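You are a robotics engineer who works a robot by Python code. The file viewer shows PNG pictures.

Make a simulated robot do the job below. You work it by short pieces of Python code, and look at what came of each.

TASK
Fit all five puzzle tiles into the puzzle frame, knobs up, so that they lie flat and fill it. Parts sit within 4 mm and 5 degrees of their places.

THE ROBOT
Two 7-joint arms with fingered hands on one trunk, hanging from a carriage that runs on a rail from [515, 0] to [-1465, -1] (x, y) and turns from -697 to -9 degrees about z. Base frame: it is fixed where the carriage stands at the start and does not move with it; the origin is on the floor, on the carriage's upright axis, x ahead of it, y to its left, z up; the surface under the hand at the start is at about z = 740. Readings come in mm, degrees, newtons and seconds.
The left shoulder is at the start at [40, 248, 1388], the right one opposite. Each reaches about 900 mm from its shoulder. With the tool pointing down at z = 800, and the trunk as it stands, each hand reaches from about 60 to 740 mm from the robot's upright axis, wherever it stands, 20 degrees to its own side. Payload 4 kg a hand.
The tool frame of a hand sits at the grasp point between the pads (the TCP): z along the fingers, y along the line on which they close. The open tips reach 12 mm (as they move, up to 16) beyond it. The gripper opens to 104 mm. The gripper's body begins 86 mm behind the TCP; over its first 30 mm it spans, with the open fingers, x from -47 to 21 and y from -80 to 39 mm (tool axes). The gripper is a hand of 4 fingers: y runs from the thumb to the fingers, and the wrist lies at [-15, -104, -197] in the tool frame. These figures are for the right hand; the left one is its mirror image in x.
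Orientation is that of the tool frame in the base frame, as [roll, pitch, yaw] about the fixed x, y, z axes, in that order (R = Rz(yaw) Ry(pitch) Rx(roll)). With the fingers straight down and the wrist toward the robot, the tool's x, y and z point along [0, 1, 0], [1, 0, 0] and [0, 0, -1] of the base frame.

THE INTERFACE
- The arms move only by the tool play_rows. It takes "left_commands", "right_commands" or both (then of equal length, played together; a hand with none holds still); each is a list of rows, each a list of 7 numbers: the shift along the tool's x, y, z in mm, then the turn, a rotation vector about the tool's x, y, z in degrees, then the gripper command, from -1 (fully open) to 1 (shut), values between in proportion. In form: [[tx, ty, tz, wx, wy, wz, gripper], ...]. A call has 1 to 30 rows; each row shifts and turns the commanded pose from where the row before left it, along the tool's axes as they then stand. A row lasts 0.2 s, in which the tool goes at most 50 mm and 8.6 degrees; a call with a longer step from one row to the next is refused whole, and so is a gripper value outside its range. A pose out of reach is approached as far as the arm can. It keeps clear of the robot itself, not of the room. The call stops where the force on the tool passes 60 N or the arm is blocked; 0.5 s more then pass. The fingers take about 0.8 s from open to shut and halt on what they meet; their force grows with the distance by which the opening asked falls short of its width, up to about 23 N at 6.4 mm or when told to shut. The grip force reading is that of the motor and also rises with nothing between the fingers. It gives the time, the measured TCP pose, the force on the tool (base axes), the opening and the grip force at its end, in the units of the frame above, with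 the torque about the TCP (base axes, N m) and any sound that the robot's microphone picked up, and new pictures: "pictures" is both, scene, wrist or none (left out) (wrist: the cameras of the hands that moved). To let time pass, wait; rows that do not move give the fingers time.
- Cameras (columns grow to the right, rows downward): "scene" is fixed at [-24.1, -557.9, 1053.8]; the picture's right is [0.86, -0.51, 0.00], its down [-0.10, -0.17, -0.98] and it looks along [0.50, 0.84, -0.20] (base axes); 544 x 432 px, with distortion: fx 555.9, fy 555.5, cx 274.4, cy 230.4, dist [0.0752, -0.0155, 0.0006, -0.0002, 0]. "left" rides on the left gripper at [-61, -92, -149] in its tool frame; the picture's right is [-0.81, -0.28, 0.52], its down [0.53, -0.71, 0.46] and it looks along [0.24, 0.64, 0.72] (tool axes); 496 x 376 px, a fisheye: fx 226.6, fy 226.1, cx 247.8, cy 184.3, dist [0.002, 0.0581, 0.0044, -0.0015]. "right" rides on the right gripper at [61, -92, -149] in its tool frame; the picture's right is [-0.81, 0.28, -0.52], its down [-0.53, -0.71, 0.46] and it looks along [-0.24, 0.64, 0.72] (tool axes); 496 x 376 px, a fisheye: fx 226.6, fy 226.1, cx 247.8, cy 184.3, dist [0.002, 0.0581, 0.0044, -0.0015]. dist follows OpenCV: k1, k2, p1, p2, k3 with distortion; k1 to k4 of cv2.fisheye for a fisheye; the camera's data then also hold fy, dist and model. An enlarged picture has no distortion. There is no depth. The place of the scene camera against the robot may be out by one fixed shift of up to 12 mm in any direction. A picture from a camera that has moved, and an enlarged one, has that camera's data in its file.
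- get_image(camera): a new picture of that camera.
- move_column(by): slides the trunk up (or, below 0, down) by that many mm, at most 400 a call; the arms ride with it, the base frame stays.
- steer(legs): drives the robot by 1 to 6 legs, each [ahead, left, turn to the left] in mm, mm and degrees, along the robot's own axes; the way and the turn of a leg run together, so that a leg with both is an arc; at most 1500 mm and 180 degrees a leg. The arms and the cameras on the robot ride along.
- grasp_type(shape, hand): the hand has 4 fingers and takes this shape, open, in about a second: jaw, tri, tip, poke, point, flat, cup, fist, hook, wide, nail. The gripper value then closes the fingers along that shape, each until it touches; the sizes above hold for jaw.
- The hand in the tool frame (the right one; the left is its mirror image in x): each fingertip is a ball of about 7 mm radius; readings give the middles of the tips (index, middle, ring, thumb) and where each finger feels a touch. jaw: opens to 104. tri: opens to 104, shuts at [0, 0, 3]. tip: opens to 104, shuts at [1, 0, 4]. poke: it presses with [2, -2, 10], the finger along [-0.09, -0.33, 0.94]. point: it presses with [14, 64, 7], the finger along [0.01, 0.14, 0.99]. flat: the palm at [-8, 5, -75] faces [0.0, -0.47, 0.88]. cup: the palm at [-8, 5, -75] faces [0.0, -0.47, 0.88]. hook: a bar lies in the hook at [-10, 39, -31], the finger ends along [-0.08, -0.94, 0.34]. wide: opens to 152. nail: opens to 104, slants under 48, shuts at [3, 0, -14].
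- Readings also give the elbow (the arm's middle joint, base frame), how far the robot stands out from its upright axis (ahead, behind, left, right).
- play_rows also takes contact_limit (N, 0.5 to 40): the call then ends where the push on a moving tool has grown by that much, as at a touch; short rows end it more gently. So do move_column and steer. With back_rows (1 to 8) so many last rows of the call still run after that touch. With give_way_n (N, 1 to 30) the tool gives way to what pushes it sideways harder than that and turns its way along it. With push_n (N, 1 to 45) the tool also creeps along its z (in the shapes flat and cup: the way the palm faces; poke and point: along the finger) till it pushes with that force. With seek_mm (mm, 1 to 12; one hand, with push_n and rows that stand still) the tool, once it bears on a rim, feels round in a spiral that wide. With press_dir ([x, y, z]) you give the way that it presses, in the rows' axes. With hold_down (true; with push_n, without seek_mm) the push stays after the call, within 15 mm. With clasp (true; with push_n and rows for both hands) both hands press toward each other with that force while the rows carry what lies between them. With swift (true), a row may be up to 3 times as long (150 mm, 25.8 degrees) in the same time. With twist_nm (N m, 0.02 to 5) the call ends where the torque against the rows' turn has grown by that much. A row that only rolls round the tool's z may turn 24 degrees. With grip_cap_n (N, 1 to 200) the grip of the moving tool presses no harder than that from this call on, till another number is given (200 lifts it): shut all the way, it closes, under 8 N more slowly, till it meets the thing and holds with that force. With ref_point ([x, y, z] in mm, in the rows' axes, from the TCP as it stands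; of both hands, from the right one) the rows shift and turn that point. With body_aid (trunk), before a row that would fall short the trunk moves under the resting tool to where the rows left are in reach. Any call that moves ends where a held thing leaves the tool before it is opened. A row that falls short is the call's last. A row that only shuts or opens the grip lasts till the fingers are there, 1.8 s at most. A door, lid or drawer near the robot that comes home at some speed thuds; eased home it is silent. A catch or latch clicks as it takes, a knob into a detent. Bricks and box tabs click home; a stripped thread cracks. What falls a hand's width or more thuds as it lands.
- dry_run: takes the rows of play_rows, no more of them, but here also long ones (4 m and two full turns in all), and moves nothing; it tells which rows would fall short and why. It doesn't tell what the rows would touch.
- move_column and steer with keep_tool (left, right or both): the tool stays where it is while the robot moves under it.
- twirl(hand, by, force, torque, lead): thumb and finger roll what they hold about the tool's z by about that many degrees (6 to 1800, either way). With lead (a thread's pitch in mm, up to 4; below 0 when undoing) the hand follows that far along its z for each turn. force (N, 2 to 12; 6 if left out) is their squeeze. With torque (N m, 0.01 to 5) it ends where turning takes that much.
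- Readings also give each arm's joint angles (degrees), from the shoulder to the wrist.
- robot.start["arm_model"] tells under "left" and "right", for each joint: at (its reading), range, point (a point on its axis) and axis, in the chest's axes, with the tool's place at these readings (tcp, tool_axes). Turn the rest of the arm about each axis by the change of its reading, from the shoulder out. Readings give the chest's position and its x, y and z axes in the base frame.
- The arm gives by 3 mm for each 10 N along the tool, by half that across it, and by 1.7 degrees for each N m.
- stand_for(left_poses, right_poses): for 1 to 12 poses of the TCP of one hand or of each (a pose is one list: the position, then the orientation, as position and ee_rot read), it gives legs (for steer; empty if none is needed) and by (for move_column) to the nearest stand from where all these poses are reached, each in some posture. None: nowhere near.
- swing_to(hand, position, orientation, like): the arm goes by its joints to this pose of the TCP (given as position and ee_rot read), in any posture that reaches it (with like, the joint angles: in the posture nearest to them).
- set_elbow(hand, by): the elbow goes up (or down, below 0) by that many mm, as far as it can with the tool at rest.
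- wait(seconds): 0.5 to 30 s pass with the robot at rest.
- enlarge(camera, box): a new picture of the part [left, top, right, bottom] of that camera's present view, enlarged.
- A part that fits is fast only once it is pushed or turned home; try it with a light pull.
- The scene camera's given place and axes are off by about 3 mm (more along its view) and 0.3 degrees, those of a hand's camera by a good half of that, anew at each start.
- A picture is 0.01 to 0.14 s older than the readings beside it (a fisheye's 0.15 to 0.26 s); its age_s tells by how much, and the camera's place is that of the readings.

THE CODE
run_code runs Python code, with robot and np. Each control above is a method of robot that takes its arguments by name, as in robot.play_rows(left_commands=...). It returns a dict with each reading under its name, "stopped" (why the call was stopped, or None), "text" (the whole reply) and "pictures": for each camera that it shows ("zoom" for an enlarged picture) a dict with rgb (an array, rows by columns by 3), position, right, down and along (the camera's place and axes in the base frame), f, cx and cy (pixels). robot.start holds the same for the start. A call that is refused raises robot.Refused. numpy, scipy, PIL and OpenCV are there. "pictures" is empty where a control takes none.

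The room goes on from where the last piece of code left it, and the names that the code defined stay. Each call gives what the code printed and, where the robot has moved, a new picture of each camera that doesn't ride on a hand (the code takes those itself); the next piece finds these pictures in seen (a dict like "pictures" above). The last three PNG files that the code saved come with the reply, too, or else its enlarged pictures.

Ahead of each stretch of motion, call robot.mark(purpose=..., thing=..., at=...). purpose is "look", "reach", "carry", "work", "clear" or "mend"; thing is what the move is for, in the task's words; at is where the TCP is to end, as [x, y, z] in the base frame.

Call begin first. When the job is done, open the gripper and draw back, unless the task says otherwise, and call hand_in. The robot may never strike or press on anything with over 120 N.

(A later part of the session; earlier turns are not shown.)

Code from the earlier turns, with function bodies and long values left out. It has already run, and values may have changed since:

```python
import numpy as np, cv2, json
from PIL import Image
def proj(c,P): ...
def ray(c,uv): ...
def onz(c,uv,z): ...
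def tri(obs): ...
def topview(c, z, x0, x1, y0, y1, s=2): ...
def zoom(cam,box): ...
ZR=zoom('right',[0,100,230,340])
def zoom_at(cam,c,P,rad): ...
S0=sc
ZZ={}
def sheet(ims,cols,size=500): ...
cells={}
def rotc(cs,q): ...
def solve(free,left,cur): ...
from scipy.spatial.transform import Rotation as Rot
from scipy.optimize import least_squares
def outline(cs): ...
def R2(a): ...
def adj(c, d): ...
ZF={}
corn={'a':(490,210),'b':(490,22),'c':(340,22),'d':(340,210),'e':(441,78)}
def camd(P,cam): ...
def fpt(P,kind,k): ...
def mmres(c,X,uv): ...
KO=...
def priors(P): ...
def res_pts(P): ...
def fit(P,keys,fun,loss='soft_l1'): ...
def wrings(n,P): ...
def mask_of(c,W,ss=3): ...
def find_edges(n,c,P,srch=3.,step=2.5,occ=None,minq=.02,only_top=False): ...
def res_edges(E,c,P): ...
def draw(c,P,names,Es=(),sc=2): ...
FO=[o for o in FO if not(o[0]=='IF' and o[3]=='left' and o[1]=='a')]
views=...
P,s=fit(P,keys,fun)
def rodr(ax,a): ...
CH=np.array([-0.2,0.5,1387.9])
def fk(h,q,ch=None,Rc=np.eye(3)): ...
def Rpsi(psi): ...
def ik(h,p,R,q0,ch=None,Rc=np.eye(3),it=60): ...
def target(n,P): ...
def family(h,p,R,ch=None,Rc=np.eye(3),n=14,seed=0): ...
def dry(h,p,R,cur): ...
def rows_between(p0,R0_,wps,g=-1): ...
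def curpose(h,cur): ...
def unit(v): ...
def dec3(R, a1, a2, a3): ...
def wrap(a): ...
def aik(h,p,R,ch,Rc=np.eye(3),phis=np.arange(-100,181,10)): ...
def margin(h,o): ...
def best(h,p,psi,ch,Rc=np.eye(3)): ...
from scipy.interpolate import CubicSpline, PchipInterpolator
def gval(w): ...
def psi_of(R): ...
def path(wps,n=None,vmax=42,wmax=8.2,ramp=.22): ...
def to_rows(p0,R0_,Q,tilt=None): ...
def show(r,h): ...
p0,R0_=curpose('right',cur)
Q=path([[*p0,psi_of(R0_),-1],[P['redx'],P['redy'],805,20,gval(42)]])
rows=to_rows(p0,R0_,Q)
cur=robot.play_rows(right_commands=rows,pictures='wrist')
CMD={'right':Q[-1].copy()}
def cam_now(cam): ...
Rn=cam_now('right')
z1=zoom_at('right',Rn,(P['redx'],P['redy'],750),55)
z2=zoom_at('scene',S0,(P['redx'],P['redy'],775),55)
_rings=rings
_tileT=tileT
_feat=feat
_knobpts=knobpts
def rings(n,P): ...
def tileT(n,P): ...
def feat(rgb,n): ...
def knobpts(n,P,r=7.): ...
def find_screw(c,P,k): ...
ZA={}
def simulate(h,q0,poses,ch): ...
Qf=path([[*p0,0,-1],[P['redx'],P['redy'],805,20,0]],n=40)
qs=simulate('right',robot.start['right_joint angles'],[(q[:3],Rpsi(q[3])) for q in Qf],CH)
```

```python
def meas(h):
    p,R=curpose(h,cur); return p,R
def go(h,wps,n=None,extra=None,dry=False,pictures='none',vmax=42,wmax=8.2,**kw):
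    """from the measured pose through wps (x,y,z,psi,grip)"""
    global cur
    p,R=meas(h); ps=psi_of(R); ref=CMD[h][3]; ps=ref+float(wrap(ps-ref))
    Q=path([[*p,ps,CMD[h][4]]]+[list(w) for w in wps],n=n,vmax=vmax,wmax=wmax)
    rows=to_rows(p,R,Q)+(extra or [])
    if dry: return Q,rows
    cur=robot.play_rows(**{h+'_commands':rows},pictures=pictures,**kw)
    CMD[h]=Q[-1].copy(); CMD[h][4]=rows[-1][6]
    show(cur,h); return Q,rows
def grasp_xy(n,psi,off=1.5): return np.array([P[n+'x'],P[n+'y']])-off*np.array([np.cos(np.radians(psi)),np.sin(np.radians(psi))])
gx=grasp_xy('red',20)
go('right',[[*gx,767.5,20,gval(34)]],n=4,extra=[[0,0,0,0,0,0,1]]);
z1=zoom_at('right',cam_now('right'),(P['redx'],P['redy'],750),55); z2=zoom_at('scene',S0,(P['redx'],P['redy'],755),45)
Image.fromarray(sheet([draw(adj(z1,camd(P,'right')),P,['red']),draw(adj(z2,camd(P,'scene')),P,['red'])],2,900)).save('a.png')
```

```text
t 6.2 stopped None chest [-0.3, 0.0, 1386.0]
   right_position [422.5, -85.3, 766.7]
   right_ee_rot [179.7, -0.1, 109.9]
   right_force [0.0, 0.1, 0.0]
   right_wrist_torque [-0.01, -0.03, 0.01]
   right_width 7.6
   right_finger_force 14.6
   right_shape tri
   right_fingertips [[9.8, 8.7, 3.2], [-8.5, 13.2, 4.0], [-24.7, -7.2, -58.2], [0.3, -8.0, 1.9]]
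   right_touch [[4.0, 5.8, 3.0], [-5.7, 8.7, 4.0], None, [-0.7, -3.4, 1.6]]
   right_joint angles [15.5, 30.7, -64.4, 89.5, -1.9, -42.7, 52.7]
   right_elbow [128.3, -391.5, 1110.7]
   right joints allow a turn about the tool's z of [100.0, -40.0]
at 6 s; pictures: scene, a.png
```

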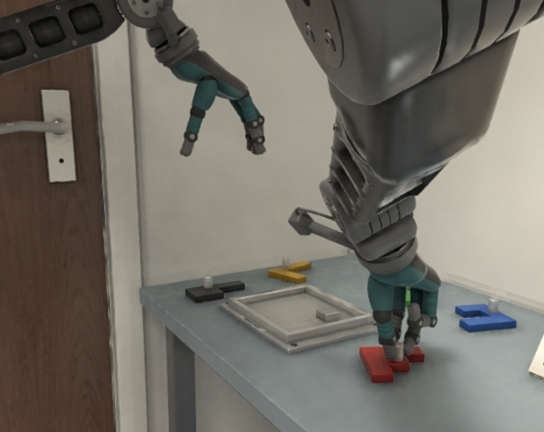

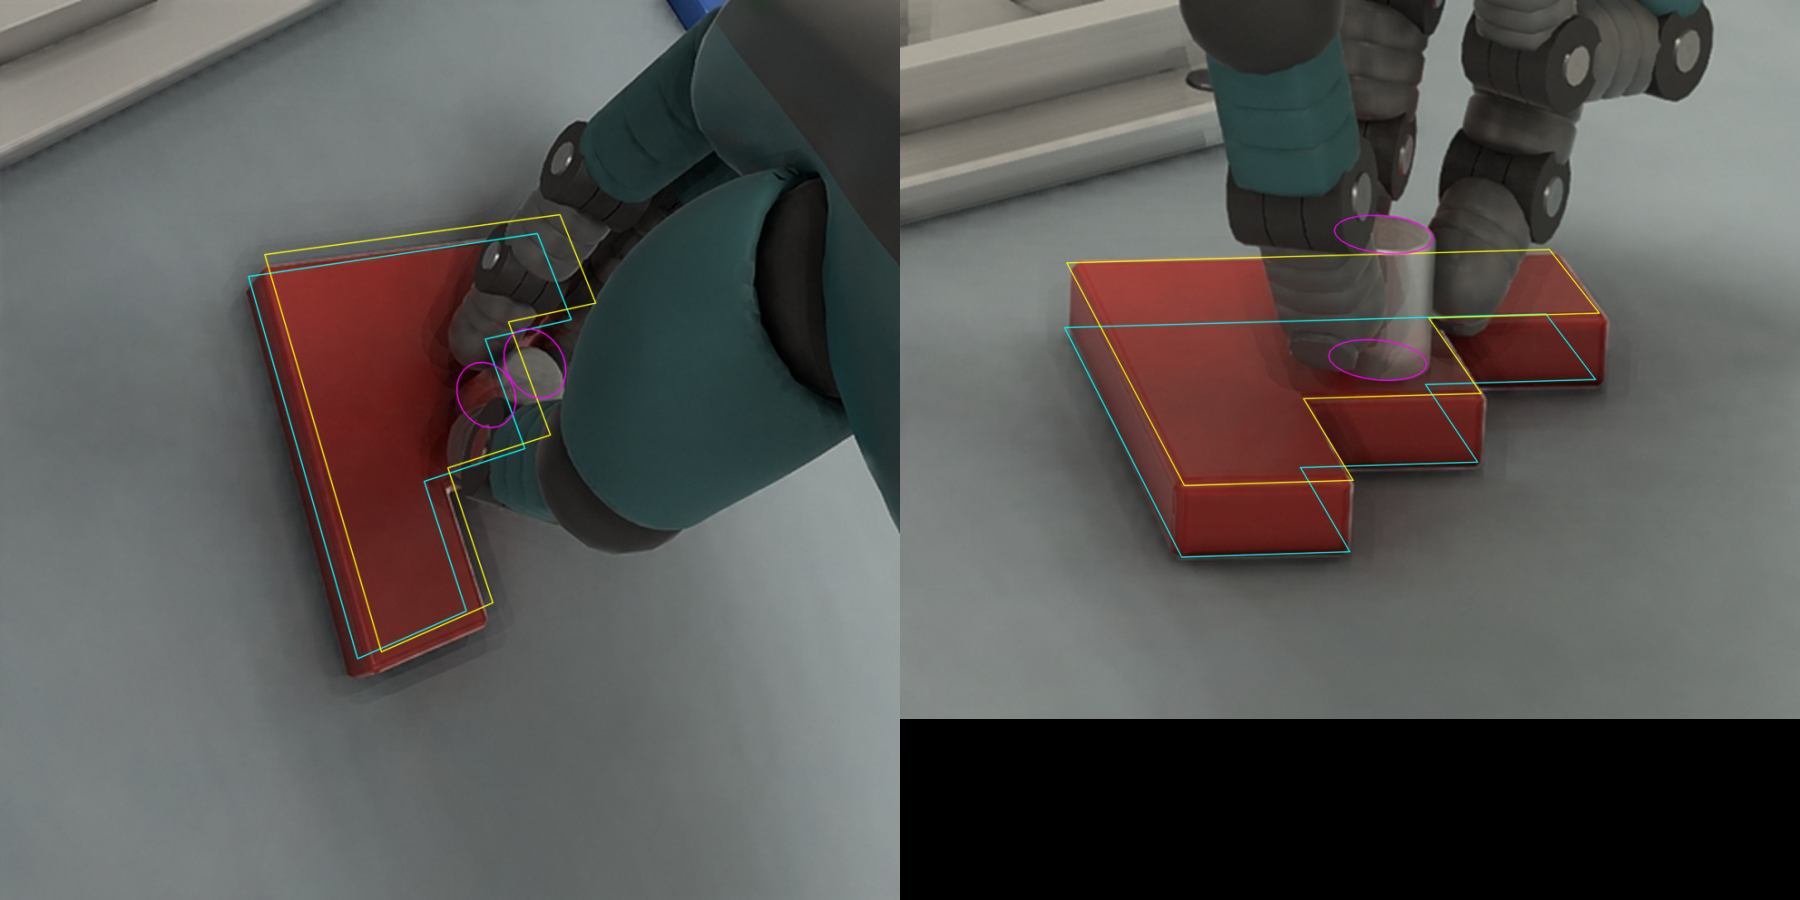

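```python
def hand_mask(c,h):
    p,R=meas(h); tips=np.array(cur[h+'_fingertips']); s=np.array([1 if h=='right' else -1,1,1]); H,W=c['rgb'].shape[:2]; m=np.zeros((H,W),np.uint8)
    ch=[[(tips[0],10),(tips[0]+[0,14,-16],11),(s*[9,38,-38],12),(s*[8,22,-80],14)],[(tips[1],10),(tips[1]+[0,14,-16],11),(s*[-9,40,-38],12),(s*[-9,22,-80],14)],
        [(tips[3],10),(tips[3]+[0,-8,-17],12),(s*[2,-28,-50],15),(s*[2,-40,-85],20)],[(tips[2],10),(s*[-27,10,-42],11),(s*[-27,36,-45],12),(s*[-27,22,-80],12)],[(s*[-12,0,-90],30),(s*[-14,-50,-125],40)]]
    u=np.random.default_rng(0).normal(size=(80,3)); u/=np.linalg.norm(u,axis=1)[:,None]
    for cc in ch:
        for (a,ra),(b,rb) in zip(cc[:-1],cc[1:]):
            X=np.vstack([a+ra*u,b+rb*u])@R.T+p; X=X[(X-c['position'])@c['along']>5]
            if len(X)>3: cv2.fillConvexPoly(m,cv2.convexHull(np.clip(proj(c,X),-9999,9999).astype(np.int32)),1)
    return m
def fit_tile(n,views,P0,dof='xyzarq',srs=(4,2,1.2),pri=None,verbose=True):
    Q=dict(P0)
    for k,v in((n+'z',Q['zt']),(n+'r',0.),(n+'q',0.)): Q.setdefault(k,v)
    Q0=dict(Q); sig=pri or dict(x=5,y=5,z=3,a=8,r=4,q=4)
    for sr in srs:
        Es=[(c,find_edges(n,c,Q,sr,occ=occ)) for c,occ in views]
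        def fun(Q): return np.concatenate([res_edges(E,c,Q)/.4 for c,E in Es if E is not None]+[[(Q[n+k]-Q0[n+k])/sig[k] for k in dof]])
        Q,s=fit(Q,[n+k for k in dof],fun,loss='cauchy')
    if verbose:
        print(n,{k:round(Q[n+k],2) for k in 'xyzarq'},[(len(E['t']),round(float(np.median(np.abs(res_edges(E,c,Q)))),2)) if E else None for c,E in Es])
    ims=[]
    for (c,E),(c_,occ) in zip(Es,views):
        im=draw(c,Q,[n,'frame'],[E])
        if occ is not None:
            cs,_=cv2.findContours(cv2.resize(occ,None,fx=2,fy=2),cv2.RETR_EXTERNAL,cv2.CHAIN_APPROX_NONE); cv2.drawContours(im,cs,-1,(0,255,0),1)
        ims.append(im)
    return Q,ims
def tile_center(n,Q): return wrings(n,Q)[2].mean(0)
def tile_views(n,h,Q,cams=None,rad=50):
    vs=[]; X=tile_center(n,Q)
    for cam in cams or (h,'scene'):
        c0=S0 if cam=='scene' else cam_now(cam)
        c=adj(zoom_at(cam,c0,X-[0,0,10],rad),camd(P,cam)); vs.append((c,hand_mask(c,h)))
    return vs
def in_hand(n,h,Q):
    p,R=meas(h); Rt,t=tileT(n,Q); return R.T@Rt,R.T@(t-p)
def set_tile(n,Q,Rt,t):
    Q=dict(Q); e=Rot.from_matrix(Rt).as_euler('xyz',degrees=True); piv=np.array([0,0,Q['th']+Q['kh']/2]); x=t+Rt@piv-piv
    Q.update({n+'r':e[0],n+'q':e[1],n+'a':e[2],n+'x':x[0],n+'y':x[1],n+'z':x[2]}); return Q
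def predict(n,h,G):
    p,R=meas(h); return set_tile(n,P,R@G[0],R@G[1]+p)
Q1,ims=fit_tile('red',tile_views('red','right',P),P); G=in_hand('red','right',Q1); print(G[1])
Image.fromarray(sheet(ims,2,900)).save('a.png')
def put_pose(n,h,G,zb,bias=(0,0),psi_ref=0):
    xy,a=target(n,P); Rt=Rot.from_euler('z',a,degrees=True).as_matrix(); R=Rt@G[0].T; ps=psi_ref+float(wrap(psi_of(R)-psi_ref))
    return np.r_[xy+bias,zb]-Rpsi(ps)@G[1],ps
pp,ps=put_pose('red','right',G,771,psi_ref=47); print(pp,ps)
p,R=meas('right')
wps=[[p[0],p[1]+4,795,21,1],[(p[0]+pp[0])/2,(p[1]+pp[1])/2,815,(20+ps)/2,1],[*pp,ps,1]]
Qp,rows=go('right',wps,dry=True,vmax=30); print(Qp.round(1)); print(robot.dry_run(right_commands=rows)['text'])
```

```text
red {'x': 420.94, 'y': -87.0, 'z': 743.73, 'a': -29.49, 'r': -0.31, 'q': -0.54} [(69, 0.29), (78, 0.17)]
[-1.33042114 -2.12161904 22.95870432]
[440.05257352 105.59100337 793.95870432] 49.350140286082166
[[422.5 -85.2 771.4  20.    1. ]
 [422.5 -83.8 785.2  20.4   1. ]
 [423.3 -70.7 802.4  22.9   1. ]
 [425.9 -44.  809.7  26.8   1. ]
 [428.7 -16.5 813.6  30.8   1. ]
 [431.4  11.3 815.   34.8   1. ]
 [434.   39.  813.1  39.1   1. ]
 [436.5  66.3 807.8  43.3   1. ]
 [438.5  88.4 800.9  46.7   1. ]
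 [439.7 101.3 795.8  48.7   1. ]
 [440.1 105.6 794.   49.4   1. ]]
every row is in reach
right fingertips at the last pose, as now bent (base frame): [[438.0, 119.0, 792.0], [455.0, 111.0, 791.0], [454.0, 86.0, 853.0], [434.0, 101.0, 793.0]]
at 6 s; pictures: scene, a.png
```

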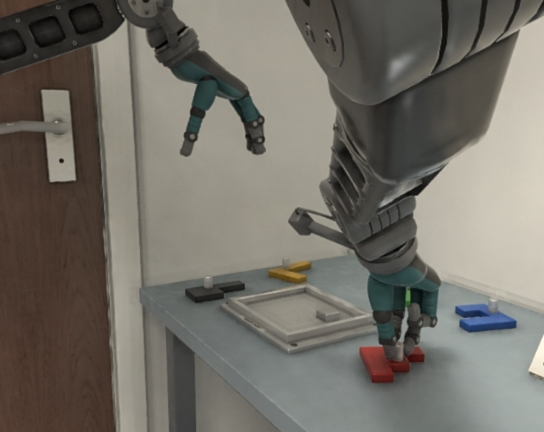

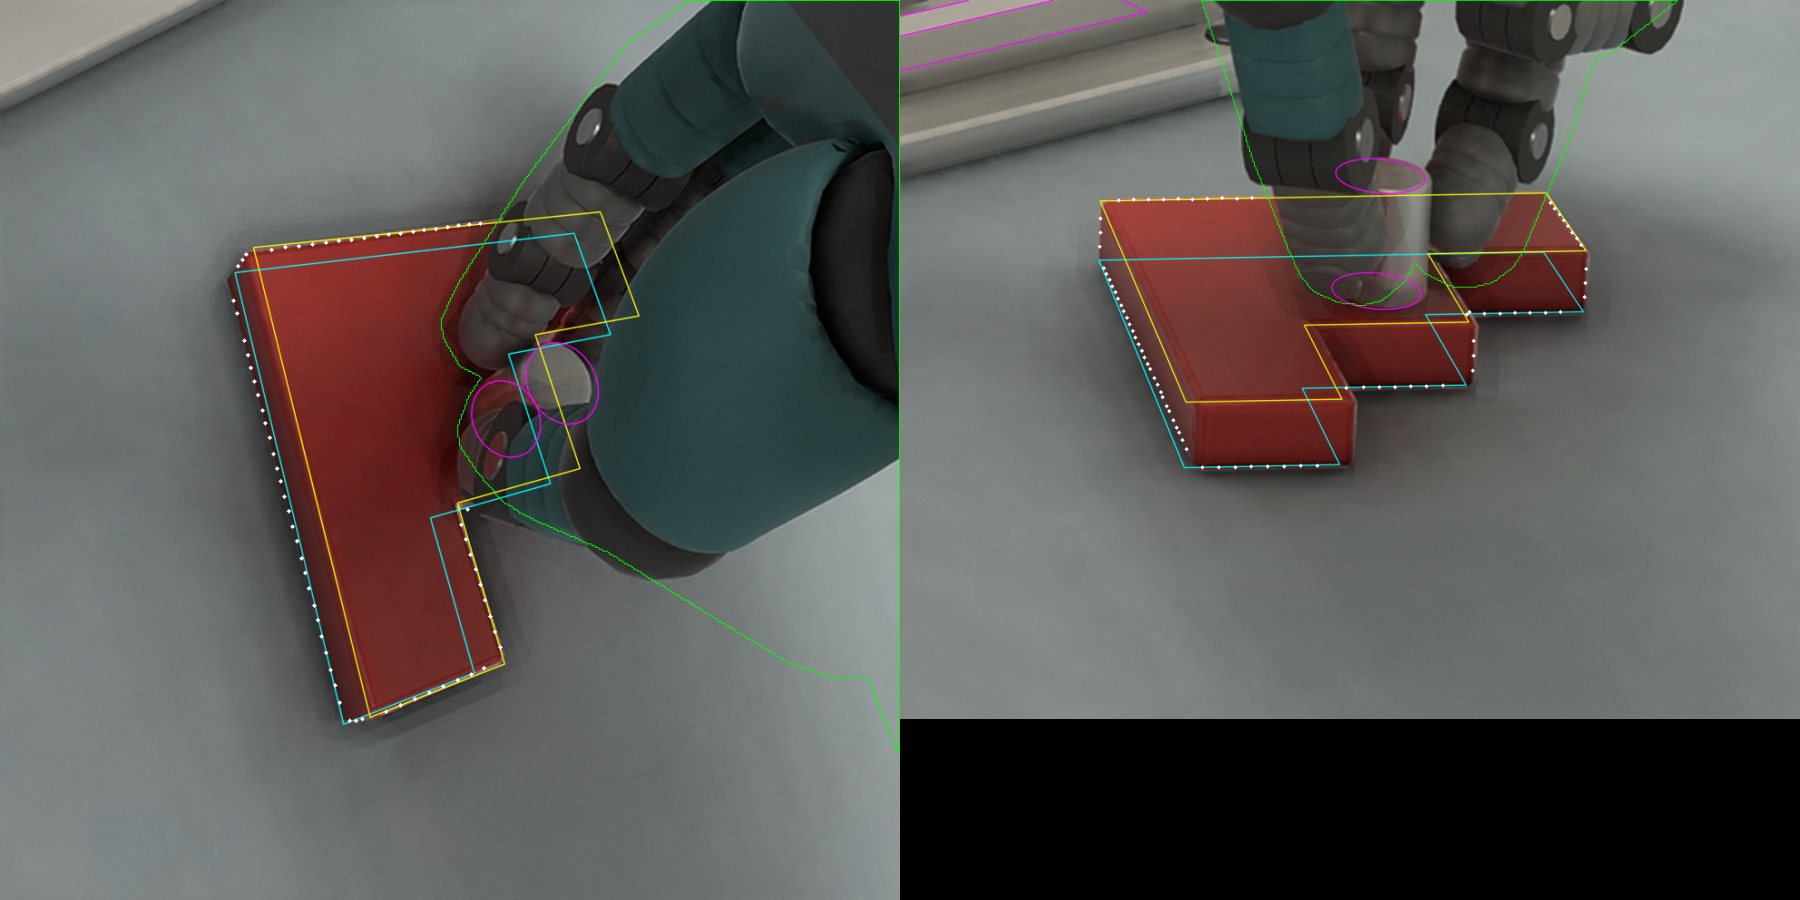

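```python
vs=tile_views('red','right',Q1)
for v in vs:
    q_,_=fit_tile('red',[v],P,dof='xya')
    q_,_=fit_tile('red',[v],P)
Rn2=cam_now('right'); print({k:v for k,v in Rn2.items() if k!='rgb'})
p,R=meas('right'); print(R.T@(Rn2['position']-p), R.T@Rn2['along'],R.T@Rn2['right'])
ZB={n:zoom_at('right',Rn2,(x,y,745),32) for n,(x,y) in corn.items()}
ZB['green']=zoom_at('right',Rn2,(P['greenx']-10,P['greeny'],750),55)
ims=[draw(adj(c,camd(P,'right')),P,['frame','green','yellow','blue']) for c in ZB.values()]
Image.fromarray(sheet(ims,3,600)).save('a.png')
```

```text
red {'x': 421.22, 'y': -86.51, 'z': 742.12, 'a': -28.06, 'r': 0.0, 'q': 0.0} [(72, 0.08)]
red {'x': 421.27, 'y': -86.2, 'z': 742.08, 'a': -28.18, 'r': -0.87, 'q': -0.35} [(72, 0.04)]
red {'x': 424.03, 'y': -84.91, 'z': 742.12, 'a': -28.16, 'r': 0.0, 'q': 0.0} [(82, 0.06)]
red {'x': 422.85, 'y': -86.23, 'z': 742.98, 'a': -28.18, 'r': -0.19, 'q': 0.08} [(81, 0.05)]
{'position': array([314. , -59.9, 915.6]), 'right': array([ 0.5339, -0.6689,  0.5173]), 'down': array([-0.4876, -0.7433, -0.458 ]), 'along': array([ 0.6909, -0.0077, -0.7229]), 'f': 226.6, 'cx': 247.8, 'cy': 184.3, 'fy': 226.1, 'dist': array([ 0.002 ,  0.0581,  0.0044, -0.0015]), 'model': 'fisheye', 'age_s': 0.179}
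[  61.07428639  -92.59526316 -149.28050369] [-0.24366978  0.64323242  0.72585371] [-0.80978328  0.27705216 -0.51727058]
at 6 s; pictures: a.png
```

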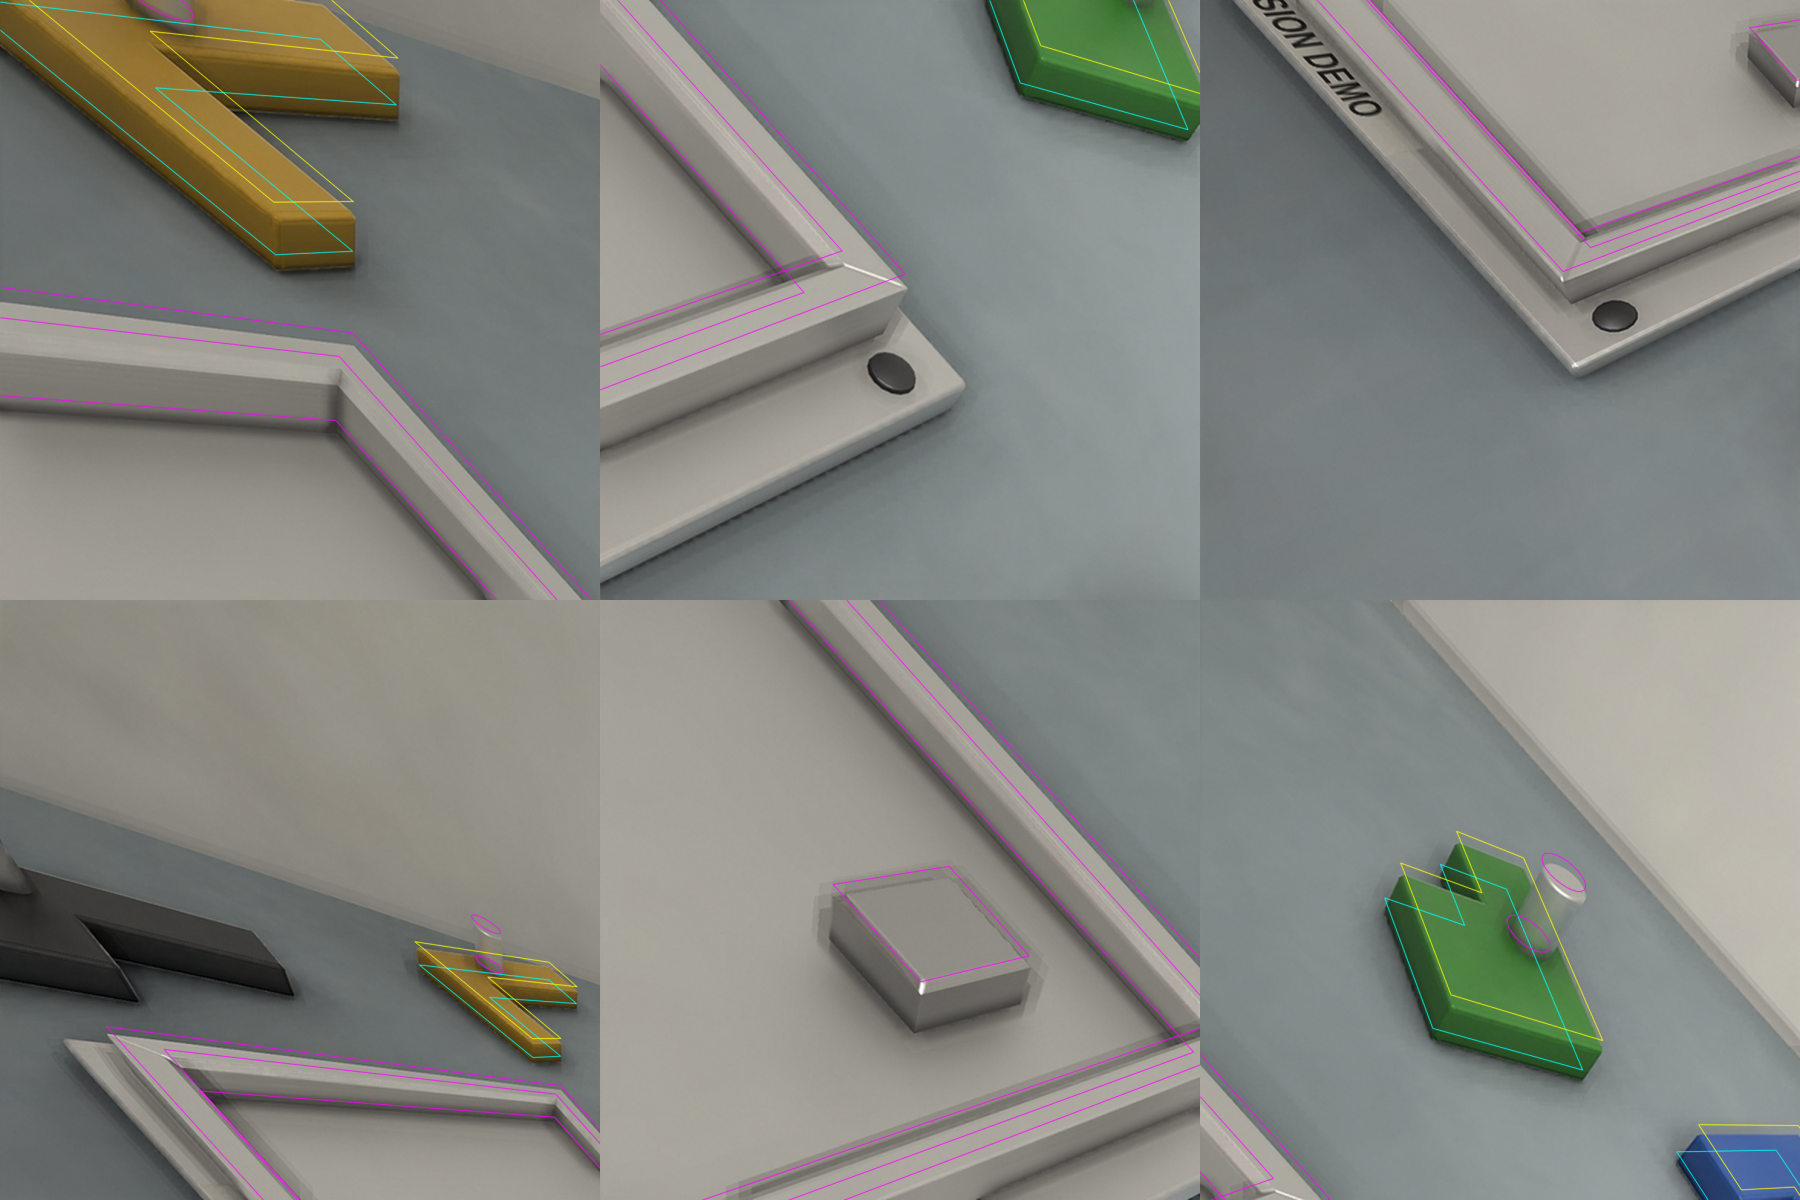

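```python
def rings(n,P):
    V=np.array([[1,1],[-1,1],[-1,-1],[1,-1.]]); t=P['zf']-P['zt']
    if n=='frame':
        h=np.array([P['px'],P['py']]); b=P['pb']
        return np.array([np.c_[V*(h-i),np.full(4,z)] for i,z in((b,0),(0,b),(0,t-b),(b,t))])
    if n=='wall':
        h=np.array([2.5,3])*P['p']+P['ci']+P['wo']
        return np.array([np.c_[V*(h-i),np.full(4,z)] for i,z in((.01,t),(0,t+.01),(0,t+P['wh']-.01),(.01,t+P['wh']))])
    return _rings(n,P)
def tileT(n,P):
    if n not in('frame','wall'): return _tileT(n,P)
    return Rot.from_euler('z',P['fa'],degrees=True).as_matrix(),np.array([P['fx'],P['fy'],P['zt']])
def feat(rgb,n):
    if n not in('frame','wall'): return _feat(rgb,n)
    f=rgb.astype(float)+4; return 2.5*(f[...,0]-f[...,2])/(f.sum(-1)+60)+.03*np.log(f[...,0])
def knobpts(n,P,r=7.):
    if n=='frame': return wrings('wall',P).reshape(-1,3)
    if n=='wall': return wrings('frame',P).reshape(-1,3)
    return _knobpts(n,P,r)
def occ_of(c,P,names,grow=5):
    H,W=c['rgb'].shape[:2]; m=np.zeros((H,W),np.uint8)
    for n in names:
        Wr=wrings(n,P)
        if ((Wr-c['position'])@c['along']).min()<10: continue
        m|=mask_of(c,Wr,1)
        if n in cells: cv2.fillConvexPoly(m,cv2.convexHull(np.clip(proj(c,knobpts(n,P,8.)),-9999,9999).astype(np.int32)),1)
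    return cv2.dilate(m,np.ones((grow,grow),np.uint8))
def static_obs(c,P,sr,tiles,others,hm=None,frame=True):
    """edges of frame and of resting tiles in picture c"""
    Es=[]; hm=np.zeros(c['rgb'].shape[:2],np.uint8) if hm is None else hm
    def vis(n): return ((wrings(n,P)-c['position'])@c['along']).min()>10
    if frame:
        o=hm|occ_of(c,P,tiles+others)
        for n in('frame','wall'):
            if vis(n): Es.append(find_edges(n,c,P,sr,step=4,occ=o,minq=.015))
    for n in tiles:
        if vis(n): Es.append(find_edges(n,c,P,sr,step=4,occ=hm|occ_of(c,P,[m for m in tiles+others if m!=n]+['wall'])))
    return [E for E in Es if E is not None]
def pcam(c,P,cam,pose):
    d=np.array(camd(P,cam))
    if pose: d=d+[P[f'{pose}{i}'] for i in range(6)]
    return adj(c,d)
for pose in('A','B'):
    for i in range(6): P[f'{pose}{i}']=0.
P['B3']=.6
hmB=lambda c: hand_mask(adj(c,camd(P,'right')),'right')
SV=[]  # cam, pose, picture, tiles, others, hand mask, frame?
for (k,cam),c in ZF.items():
    if k!='e': SV.append((cam,None,c,[],list(cells),None,True))
SV.append(('scene',None,ZZ['frame','scene'],[],list(cells),None,True))
for n,cam,c in views: SV.append((cam,None,c,[n],[],None,False))
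for k in 'abcd': SV.append(('right','A',ZA[k],[],list(cells),None,True)); SV.append(('right','B',ZB[k],[],list(cells),hmB(ZB[k]),True))
for n in('green','yellow'): SV.append(('right','A',ZA[n],[n],[],None,False))
SV+= [('right','A',ZA['d'],['black'],[],None,False),('right','B',ZB['d'],['black'],[],None,False),('right','B',ZB['a'],['yellow'],[],None,False),('right','B',ZB['green'],['green'],[],None,False)]
for it,sr in enumerate((4,2,1.5)):
    OB=[(cam,pose,c,static_obs(pcam(c,P,cam,pose),P,sr,t,o,hm,fr)) for cam,pose,c,t,o,hm,fr in SV]
    def fun(Q):
        r=[res_pts(Q),priors(Q),[(Q['bt']-.3)/.3,(Q['bb']-.3)/.3,(Q['pb']-.4)/.3]]
        for pose in 'AB': r.append([Q[f'{pose}{i}']/(1.5 if i<3 else .3) for i in range(6)])
        for cam,pose,c,Es in OB:
            cc=pcam(c,Q,cam,pose)
            for E in Es: r.append(res_edges(E,cc,Q)/.6)
        return np.concatenate(r)
    keys=[k for k in P if k not in('bh','p')] if it else [f'{a}{i}' for a in 'AB' for i in range(6)]+['px','py']
    P,s=fit(P,keys,fun,loss='cauchy')
print({k:round(v,2) for k,v in P.items()})
for cam,pose,c,Es in OB:
    print(cam,pose,[(E['n'],len(E['t']),res_edges(E,pcam(c,P,cam,pose),P).mean().round(2).item(),res_edges(E,pcam(c,P,cam,pose),P).std().round(2).item()) for E in Es])
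Image.fromarray(sheet([draw(pcam(c,P,cam,pose),P,['frame'],Es) for (cam,pose,c,Es),sv in zip(OB,SV) if sv[-1]],6,330)).save('a.png')
```

```text
{'zt': 743.59, 'th': 11.13, 'p': 26.0, 'g': 1.15, 'kh': 19.48, 'fx': 413.67, 'fy': 114.3, 'fa': -0.05, 'zf': 750.98, 'wh': 12.09, 'ci': -0.1, 'ch': 1.99, 'wo': 10.17, 'sx': 69.85, 'sy': 95.89, 'sz': 0.19, 'bh': 12.0, 'bc': 12.35, 'bch': 10.1, 'yellowx': 526.57, 'yellowy': 330.3, 'yellowa': 16.45, 'greenx': 635.95, 'greeny': 84.28, 'greena': -30.32, 'bluex': 661.7, 'bluey': -35.25, 'bluea': -16.36, 'redx': 424.37, 'redy': -85.81, 'reda': -27.1, 'blackx': 346.33, 'blacky': 293.64, 'blacka': -2.13, 'scene0': -5.66, 'scene1': 7.95, 'scene2': 3.99, 'scene3': -0.01, 'scene4': 0.15, 'scene5': 0.03, 'left0': 3.65, 'left1': 0.32, 'left2': 0.05, 'left3': 0.2, 'left4': -0.0, 'left5': -0.14, 'right0': 3.59, 'right1': -0.19, 'right2': -4.79, 'right3': 0.07, 'right4': 0.09, 'right5': -0.0, 'bt': 0.25, 'bb': 0.13, 'px': 83.71, 'py': 103.57, 'pb': 0.52, 'A0': 2.13, 'A1': 1.01, 'A2': 0.2, 'A3': 0.06, 'A4': -0.31, 'A5': -0.15, 'B0': 1.99, 'B1': -0.45, 'B2': 0.09, 'B3': 0.23, 'B4': -0.3, 'B5': -0.02}
scene None [('wall', 25, 0.12, 0.06)]
left None [('frame', 20, -0.05, 0.12)]
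right None [('frame', 33, -0.05, 0.05)]
scene None [('frame', 26, -0.12, 0.32), ('wall', 17, 0.05, 0.08)]
left None [('frame', 21, -0.05, 0.12)]
right None [('frame', 33, -0.14, 0.28)]
scene None [('frame', 36, -0.17, 0.19)]
left None [('frame', 42, 0.43, 0.6)]
right None [('frame', 37, -0.17, 0.08)]
scene None [('frame', 28, -0.14, 0.19), ('wall', 11, 0.09, 0.04)]
left None [('frame', 34, 0.51, 0.66)]
right None [('frame', 40, -0.03, 0.05)]
scene None [('frame', 103, 0.02, 0.17), ('wall', 75, -0.18, 0.1)]
scene None [('yellow', 68, -0.02, 0.08)]
right None [('yellow', 81, -0.17, 0.15)]
scene None [('green', 45, 0.04, 0.15)]
left None [('green', 57, -0.01, 0.12)]
right None [('green', 58, -0.07, 0.2)]
scene None [('blue', 68, 0.09, 0.06)]
left None [('blue', 81, 0.18, 0.36)]
right None [('blue', 83, -0.1, 0.25)]
scene None [('red', 59, -0.01, 0.09)]
left None [('red', 68, 0.41, 0.65)]
right None [('red', 68, 0.21, 0.28)]
scene None [('black', 64, 0.07, 0.08)]
right None [('black', 27, -0.08, 0.16)]
right A []
right B [('wall', 32, 0.14, 0.28)]
right A [('frame', 24, 0.21, 0.22)]
right B [('frame', 25, 0.29, 0.33), ('wall', 16, -0.07, 0.02)]
right A [('frame', 42, 0.19, 0.21)]
right B [('frame', 45, 0.26, 0.36)]
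right A [('frame', 18, -0.2, 0.13)]
right B [('frame', 19, -0.26, 0.26), ('wall', 2, 0.39, 0.01)]
right A [('green', 50, 0.09, 0.32)]
right A [('yellow', 76, -0.09, 0.11)]
right A [('black', 44, -0.04, 0.12)]
right B [('black', 40, -0.01, 0.14)]
right B [('yellow', 52, 0.0, 0.16)]
right B [('green', 48, 0.06, 0.39)]
at 6 s; pictures: a.png
```

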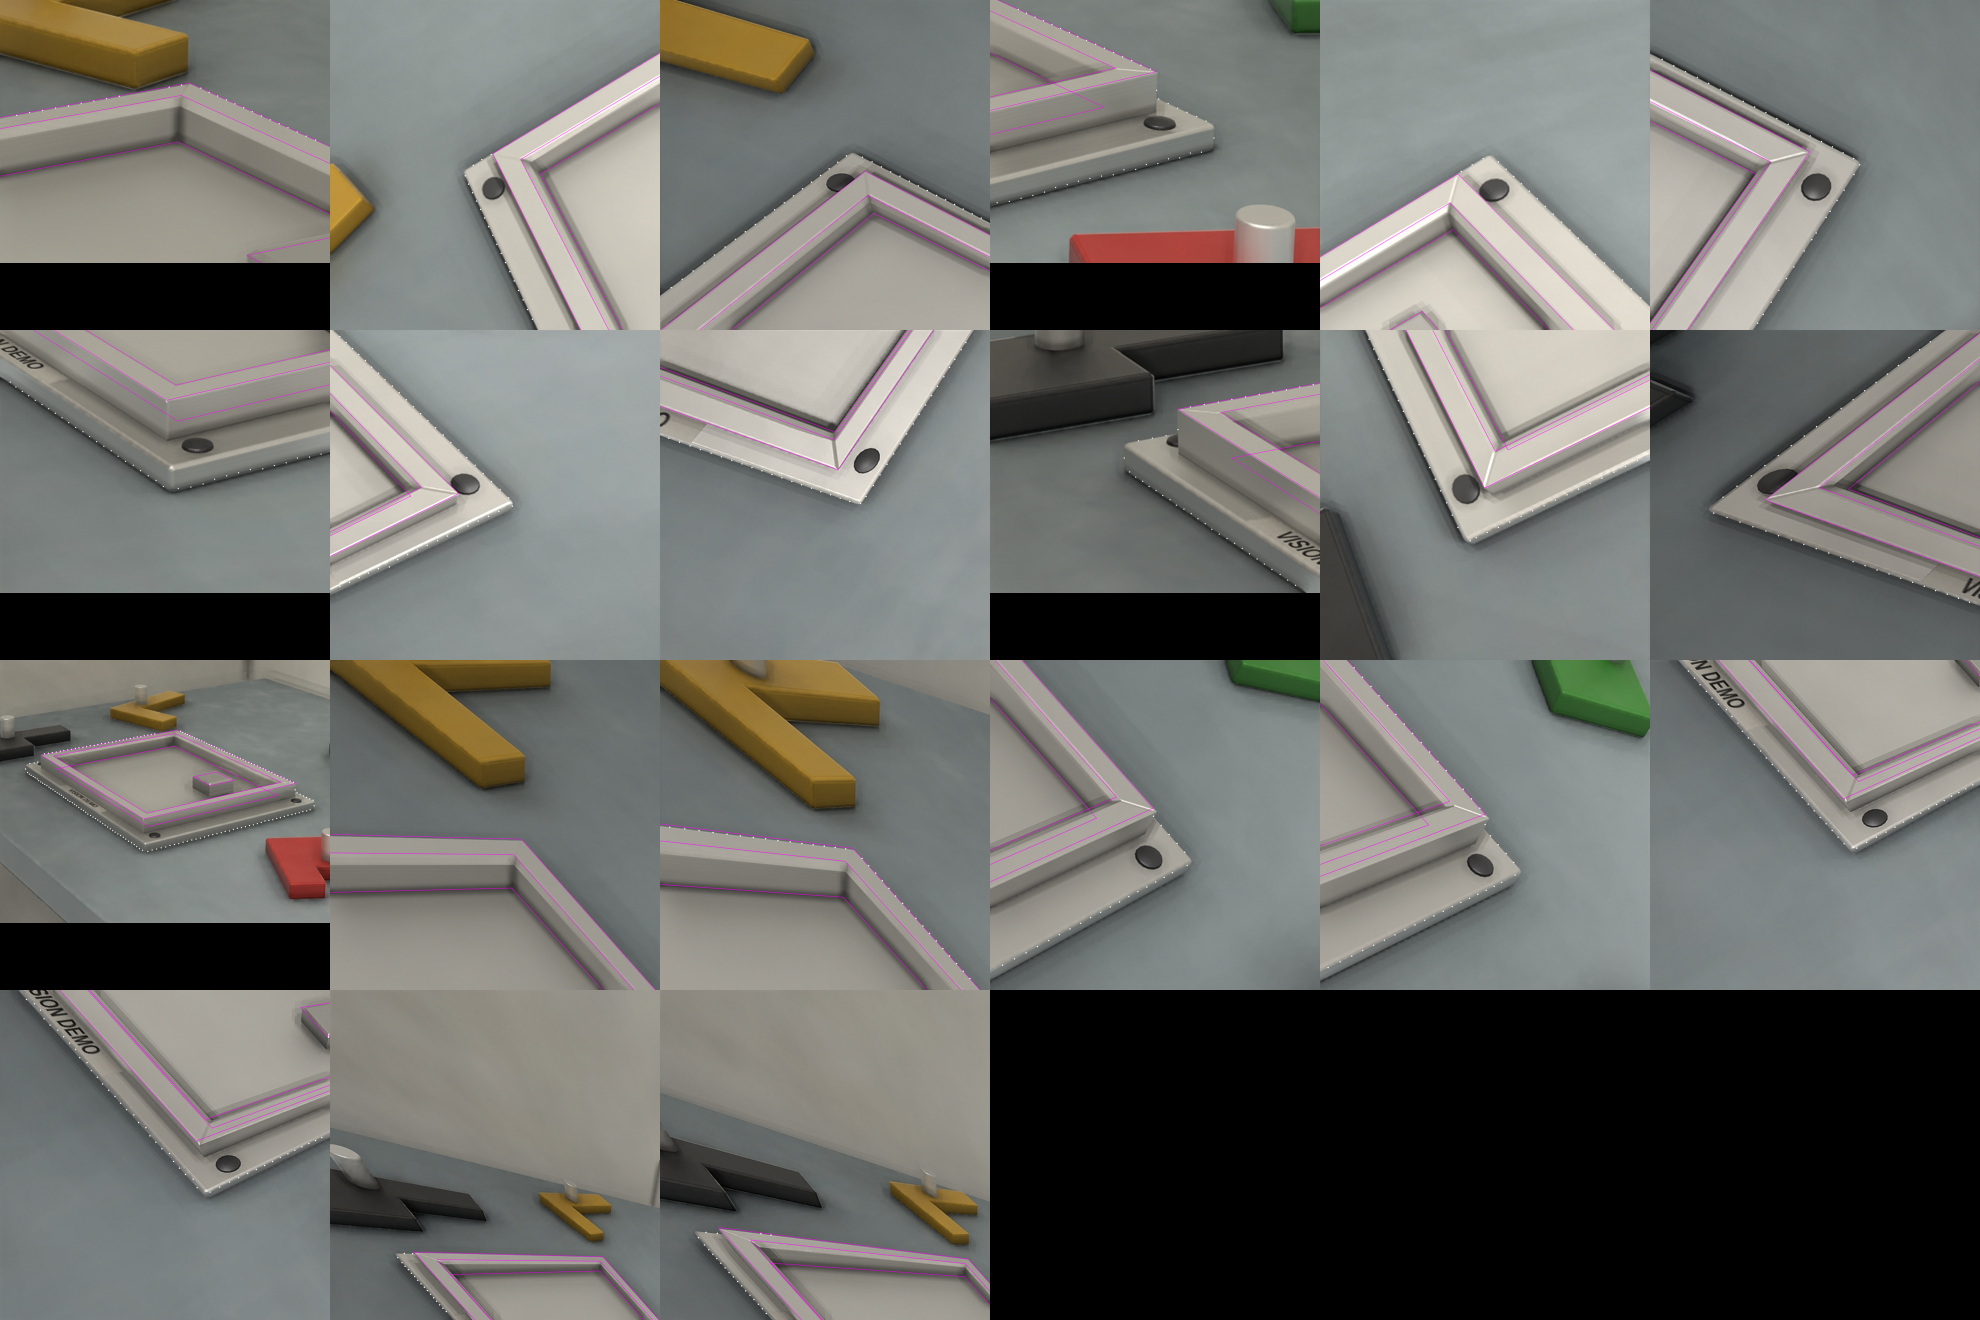

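```python
def rob(r): r=np.asarray(r); return np.sign(r)*np.sqrt(np.log1p(r*r))
for pose in('SL','SR'):
    for i in range(6): P[f'{pose}{i}']=0.
def pz(cam,pose): return pose or {'left':'SL','right':'SR','scene':None}[cam]
def res_pts2(Q):
    r=[]
    for kind,k,pk,cam,uv in FO: r+=list(mmres(pcam(ZF[pk,cam],Q,cam,pz(cam,None)),fpt(Q,kind,k),uv)/.3)
    for n,cam,c,uv in KO: r+=list(mmres(pcam(c,Q,cam,pz(cam,None)),np.array([Q[n+'x'],Q[n+'y'],Q['zt']+Q['th']+Q['kh']]),uv)/(.3 if c is not ZR else 1.5))
    return r
def fun(Q):
    r=[rob(res_pts2(Q)),[(Q['bt']-.3)/.3,(Q['bb']-.3)/.3,(Q['pb']-.4)/.3]]
    for cam,(s_,a) in dict(scene=([7,7,8],.3),left=([1.2,1.2,2.5],.17),right=([1.2,1.2,2.5],.17)).items():
        d=np.array(camd(Q,cam)); r+=[d[:3]/s_,d[3:]/a]
    for pose in('A','B','SL','SR'): r.append([Q[f'{pose}{i}']/(.8 if i<3 else .2) for i in range(6)])
    for cam,pose,c,Es in OB:
        cc=pcam(c,Q,cam,pz(cam,pose))
        for E in Es: r.append(.5*rob(res_edges(E,cc,Q)/.4))
    return np.concatenate(r)
P,s=fit(P,[k for k in P if k not in('bh','p')],fun,loss='linear'); print(s.status,s.nfev)
print({k:round(v,2) for k,v in P.items()})
def localize(h,pics,Q,tiles,others,srs=(4,2,1.2),hand=True):
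    """one pose correction for all pictures of this hand camera, from the frame and the resting tiles"""
    d=np.zeros(6); base=np.array(camd(P,h)); hms=[hand_mask(adj(c,base),h) if hand else None for c in pics]
    for sr in srs:
        Es=[static_obs(adj(c,base+d),Q,sr,tiles,others,hm) for c,hm in zip(pics,hms)]
        def f(x):
            r=[x/[.9,.9,.9,.25,.25,.25]]
            for c,E_ in zip(pics,Es):
                cc=adj(c,base+x); r+=[.5*rob(res_edges(E,cc,Q)/.4) for E in E_]
            return np.concatenate(r)
        d=least_squares(f,d).x
    rr=np.concatenate([res_edges(E,adj(c,base+d),Q) for c,E_ in zip(pics,Es) for E in E_])
    print('localize',d.round(2),len(rr),'median',np.median(np.abs(rr)).round(2))
    return base+d,Es
cB=pcam(z1,P,'right','B'); cSz=adj(z2,camd(P,'scene'))
Q1,ims=fit_tile('red',[(cB,hand_mask(cB,'right')),(cSz,hand_mask(cSz,'right'))],P); G=in_hand('red','right',Q1); print(G[1])
pp,ps=put_pose('red','right',G,771,psi_ref=47); print(pp,ps)
```

```text
2 33
{'zt': 741.57, 'th': 11.15, 'p': 26.0, 'g': 1.11, 'kh': 19.49, 'fx': 413.73, 'fy': 117.22, 'fa': -0.16, 'zf': 748.91, 'wh': 12.06, 'ci': -0.03, 'ch': 1.99, 'wo': 10.12, 'sx': 69.86, 'sy': 95.99, 'sz': 0.34, 'bh': 12.0, 'bc': 12.34, 'bch': 10.15, 'yellowx': 526.96, 'yellowy': 333.36, 'yellowa': 16.36, 'greenx': 635.99, 'greeny': 86.98, 'greena': -30.39, 'bluex': 661.48, 'bluey': -32.67, 'bluea': -16.46, 'redx': 424.13, 'redy': -82.92, 'reda': -27.13, 'blackx': 346.56, 'blacky': 296.86, 'blacka': -2.21, 'scene0': -8.25, 'scene1': 9.49, 'scene2': 6.51, 'scene3': -0.0, 'scene4': 0.22, 'scene5': 0.04, 'left0': 1.1, 'left1': 1.34, 'left2': 1.89, 'left3': 0.07, 'left4': 0.03, 'left5': -0.01, 'right0': 1.58, 'right1': -0.85, 'right2': -3.51, 'right3': 0.08, 'right4': -0.06, 'right5':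 0.02, 'bt': 0.28, 'bb': 0.14, 'px': 83.86, 'py': 103.71, 'pb': 0.54, 'A0': 0.63, 'A1': 0.45, 'A2': -0.06, 'A3': 0.01, 'A4': -0.07, 'A5': -0.08, 'B0': 0.67, 'B1': -0.7, 'B2': 0.0, 'B3': 0.19, 'B4': -0.1, 'B5': 0.06, 'SL0': 0.49, 'SL1': 0.6, 'SL2': 0.19, 'SL3': 0.09, 'SL4': 0.04, 'SL5': -0.01, 'SR0': -0.6, 'SR1': -0.13, 'SR2': -0.31, 'SR3': -0.08, 'SR4': 0.09, 'SR5': 0.05}
red {'x': 422.12, 'y': -85.38, 'z': 742.67, 'a': -28.42, 'r': -0.42, 'q': -0.12} [(73, 0.13), (82, 0.05)]
[-0.12175386 -0.59274135 24.03050237]
[439.99491005 104.67361177 795.03050237] 48.1571750930749
at 6 s; pictures: none, as the robot has not moved
```

```python
def apply_rows(p,R,rows):
    for r in rows: p=p+R@np.array(r[:3]); R=R@Rot.from_rotvec(np.radians(r[3:6])).as_matrix()
    return p,R
CP={'left':(np.array([335.2,197.8,993.7]),Rpsi(0)),
    'right':(np.r_[gx+[-.1,1.0],767.8],Rot.from_euler('xyz',[179.8,-.15,110],degrees=True).as_matrix())}
CMD['left']=np.array([335.2,197.8,993.7,0,-1])
def plan(h,wps,n=None,vmax=42,wmax=8.2,tilt=None):
    p,R=CP[h]; ref=CMD[h][3]; ps=ref+float(wrap(psi_of(R)-ref))
    Q=path([[*p,ps,CMD[h][4]]]+[list(w) for w in wps],n=n,vmax=vmax,wmax=wmax)
    t0=np.degrees(Rot.from_matrix(R@Rpsi(ps).T).as_rotvec()); t1=np.zeros(3) if tilt is None else np.array(tilt)
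    u=(np.arange(len(Q))+1)/len(Q); T=t0*(1-u[:,None])+t1*u[:,None]
    return Q,to_rows(p,R,Q,T)
def run(plans,extra=None,**kw):
    """plans: {hand:(Q,rows)}"""
    global cur
    N=max(len(r) for Q,r in plans.values()); args={}
    for h,(Q,rows) in plans.items():
        args[h+'_commands']=rows+[[0,0,0,0,0,0,rows[-1][6]]]*(N-len(rows))+(extra or [])
    cur=robot.play_rows(**args,**kw)
    for h,(Q,rows) in plans.items():
        CP[h]=apply_rows(*CP[h],args[h+'_commands']); CMD[h]=Q[-1].copy(); CMD[h][4]=args[h+'_commands'][-1][6]
        if cur['stopped']: CP[h]=meas(h)
        show(cur,h); print('   commanded',CP[h][0].round(1),Rot.from_matrix(CP[h][1]).as_euler('xyz',degrees=True).round(1))
    for k in cur:
        if 'sound' in k or 'hear' in k: print(k,cur[k])
p,R=CP['right']
robot.mark(purpose='carry',thing='red puzzle tile',at=[float(pp[0]),float(pp[1]),773.5])
run({'right':plan('right',[[p[0],p[1]+4,795,21,1],[(p[0]+pp[0])/2,(p[1]+pp[1])/2,812,(20+ps)/2,1],[*pp,ps,1]],vmax=30)})
placed=[]; loose=['green','yellow','black','blue']
def survey(n,h,G,extra_tiles=(),scene=True):
    Q=predict(n,h,G); c0=cam_now(h); pics=[]
    for k in 'abcd':
        X=fpt(P,'WO',k); d=X-c0['position']
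        if np.degrees(np.arccos(d@c0['along']/np.linalg.norm(d)))<62:
            try: pics.append(zoom_at(h,c0,X-[0,0,15],45))
            except Exception as e: print(k,e)
    ct=zoom_at(h,c0,tile_center(n,Q)-[0,0,10],60); pics.append(ct)
    d,Es=localize(h,pics,Q,list(placed)+list(extra_tiles),[n]+[m for m in loose if m not in extra_tiles and m!=n])
    c=adj(ct,d); vs=[(c,hand_mask(adj(ct,camd(P,h)),h))]
    if scene:
        cs=adj(zoom_at('scene',S0,tile_center(n,Q)-[0,0,10],50),camd(P,'scene')); vs.append((cs,hand_mask(cs,h)))
    for v in vs: fit_tile(n,[v],Q)
    Q,ims=fit_tile(n,vs,Q)
    Image.fromarray(sheet(ims,2,900)).save('a.png')
    Image.fromarray(sheet([draw(adj(c,d),Q,['frame']+placed,E) for c,E in zip(pics,Es)],3,500)).save('b.png')
    xy,a=target(n,P); print('target',xy.round(2),round(a,2),'error',(np.array([Q[n+'x'],Q[n+'y']])-xy).round(2),wrap(Q[n+'a']-a).round(2))
    return Q,vs
Q1,vs=survey('red','right',G)
```

```text
t 8.9 stopped None chest [-0.6, -0.2, 1387.9]
   right_position [438.0, 105.1, 795.3]
   right_ee_rot [179.8, 0.1, 138.2]
   right_force [0.1, 0.5, -0.9]
   right_wrist_torque [-0.03, 0.01, 0.01]
   right_width 5.8
   right_finger_force 23.2
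   right_shape tri
   right_fingertips [[8.2, 0.7, -0.2], [-7.4, 18.6, 4.7], [-25.6, -3.5, -65.9], [1.0, -1.6, 0.3]]
   right_touch [[4.3, 5.2, 2.4], [-4.9, 14.8, 4.7], None, [2.4, 1.9, 1.3]]
   right_joint angles [33.1, 9.5, -78.7, 71.3, 19.9, -38.2, 25.8]
   right_elbow [221.2, -272.4, 1117.1]
   right joints allow a turn about the tool's z of [60.0, -80.0]
   commanded [440.  104.7 795. ] [180.    0.  138.2]
localize [ 0.17 -1.7  -0.48  0.4   0.12  0.12] 143 median 0.03
red {'x': 444.54, 'y': 111.12, 'z': 770.21, 'a': -0.55, 'r': -11.79, 'q': 9.01} [(81, 0.02)]
red {'x': 437.57, 'y': 107.12, 'z': 770.29, 'a': 38.65, 'r': -0.43, 'q': 16.44} [(49, 0.1)]
red {'x': 444.8, 'y': 111.55, 'z': 769.36, 'a': -0.36, 'r': -12.14, 'q': 9.09} [(78, 0.14), (67, 0.11)]
target [439.69 104.15] -0.16 error [5.11 7.4 ] -0.21
at 9 s; pictures: scene, a.png, b.png
```

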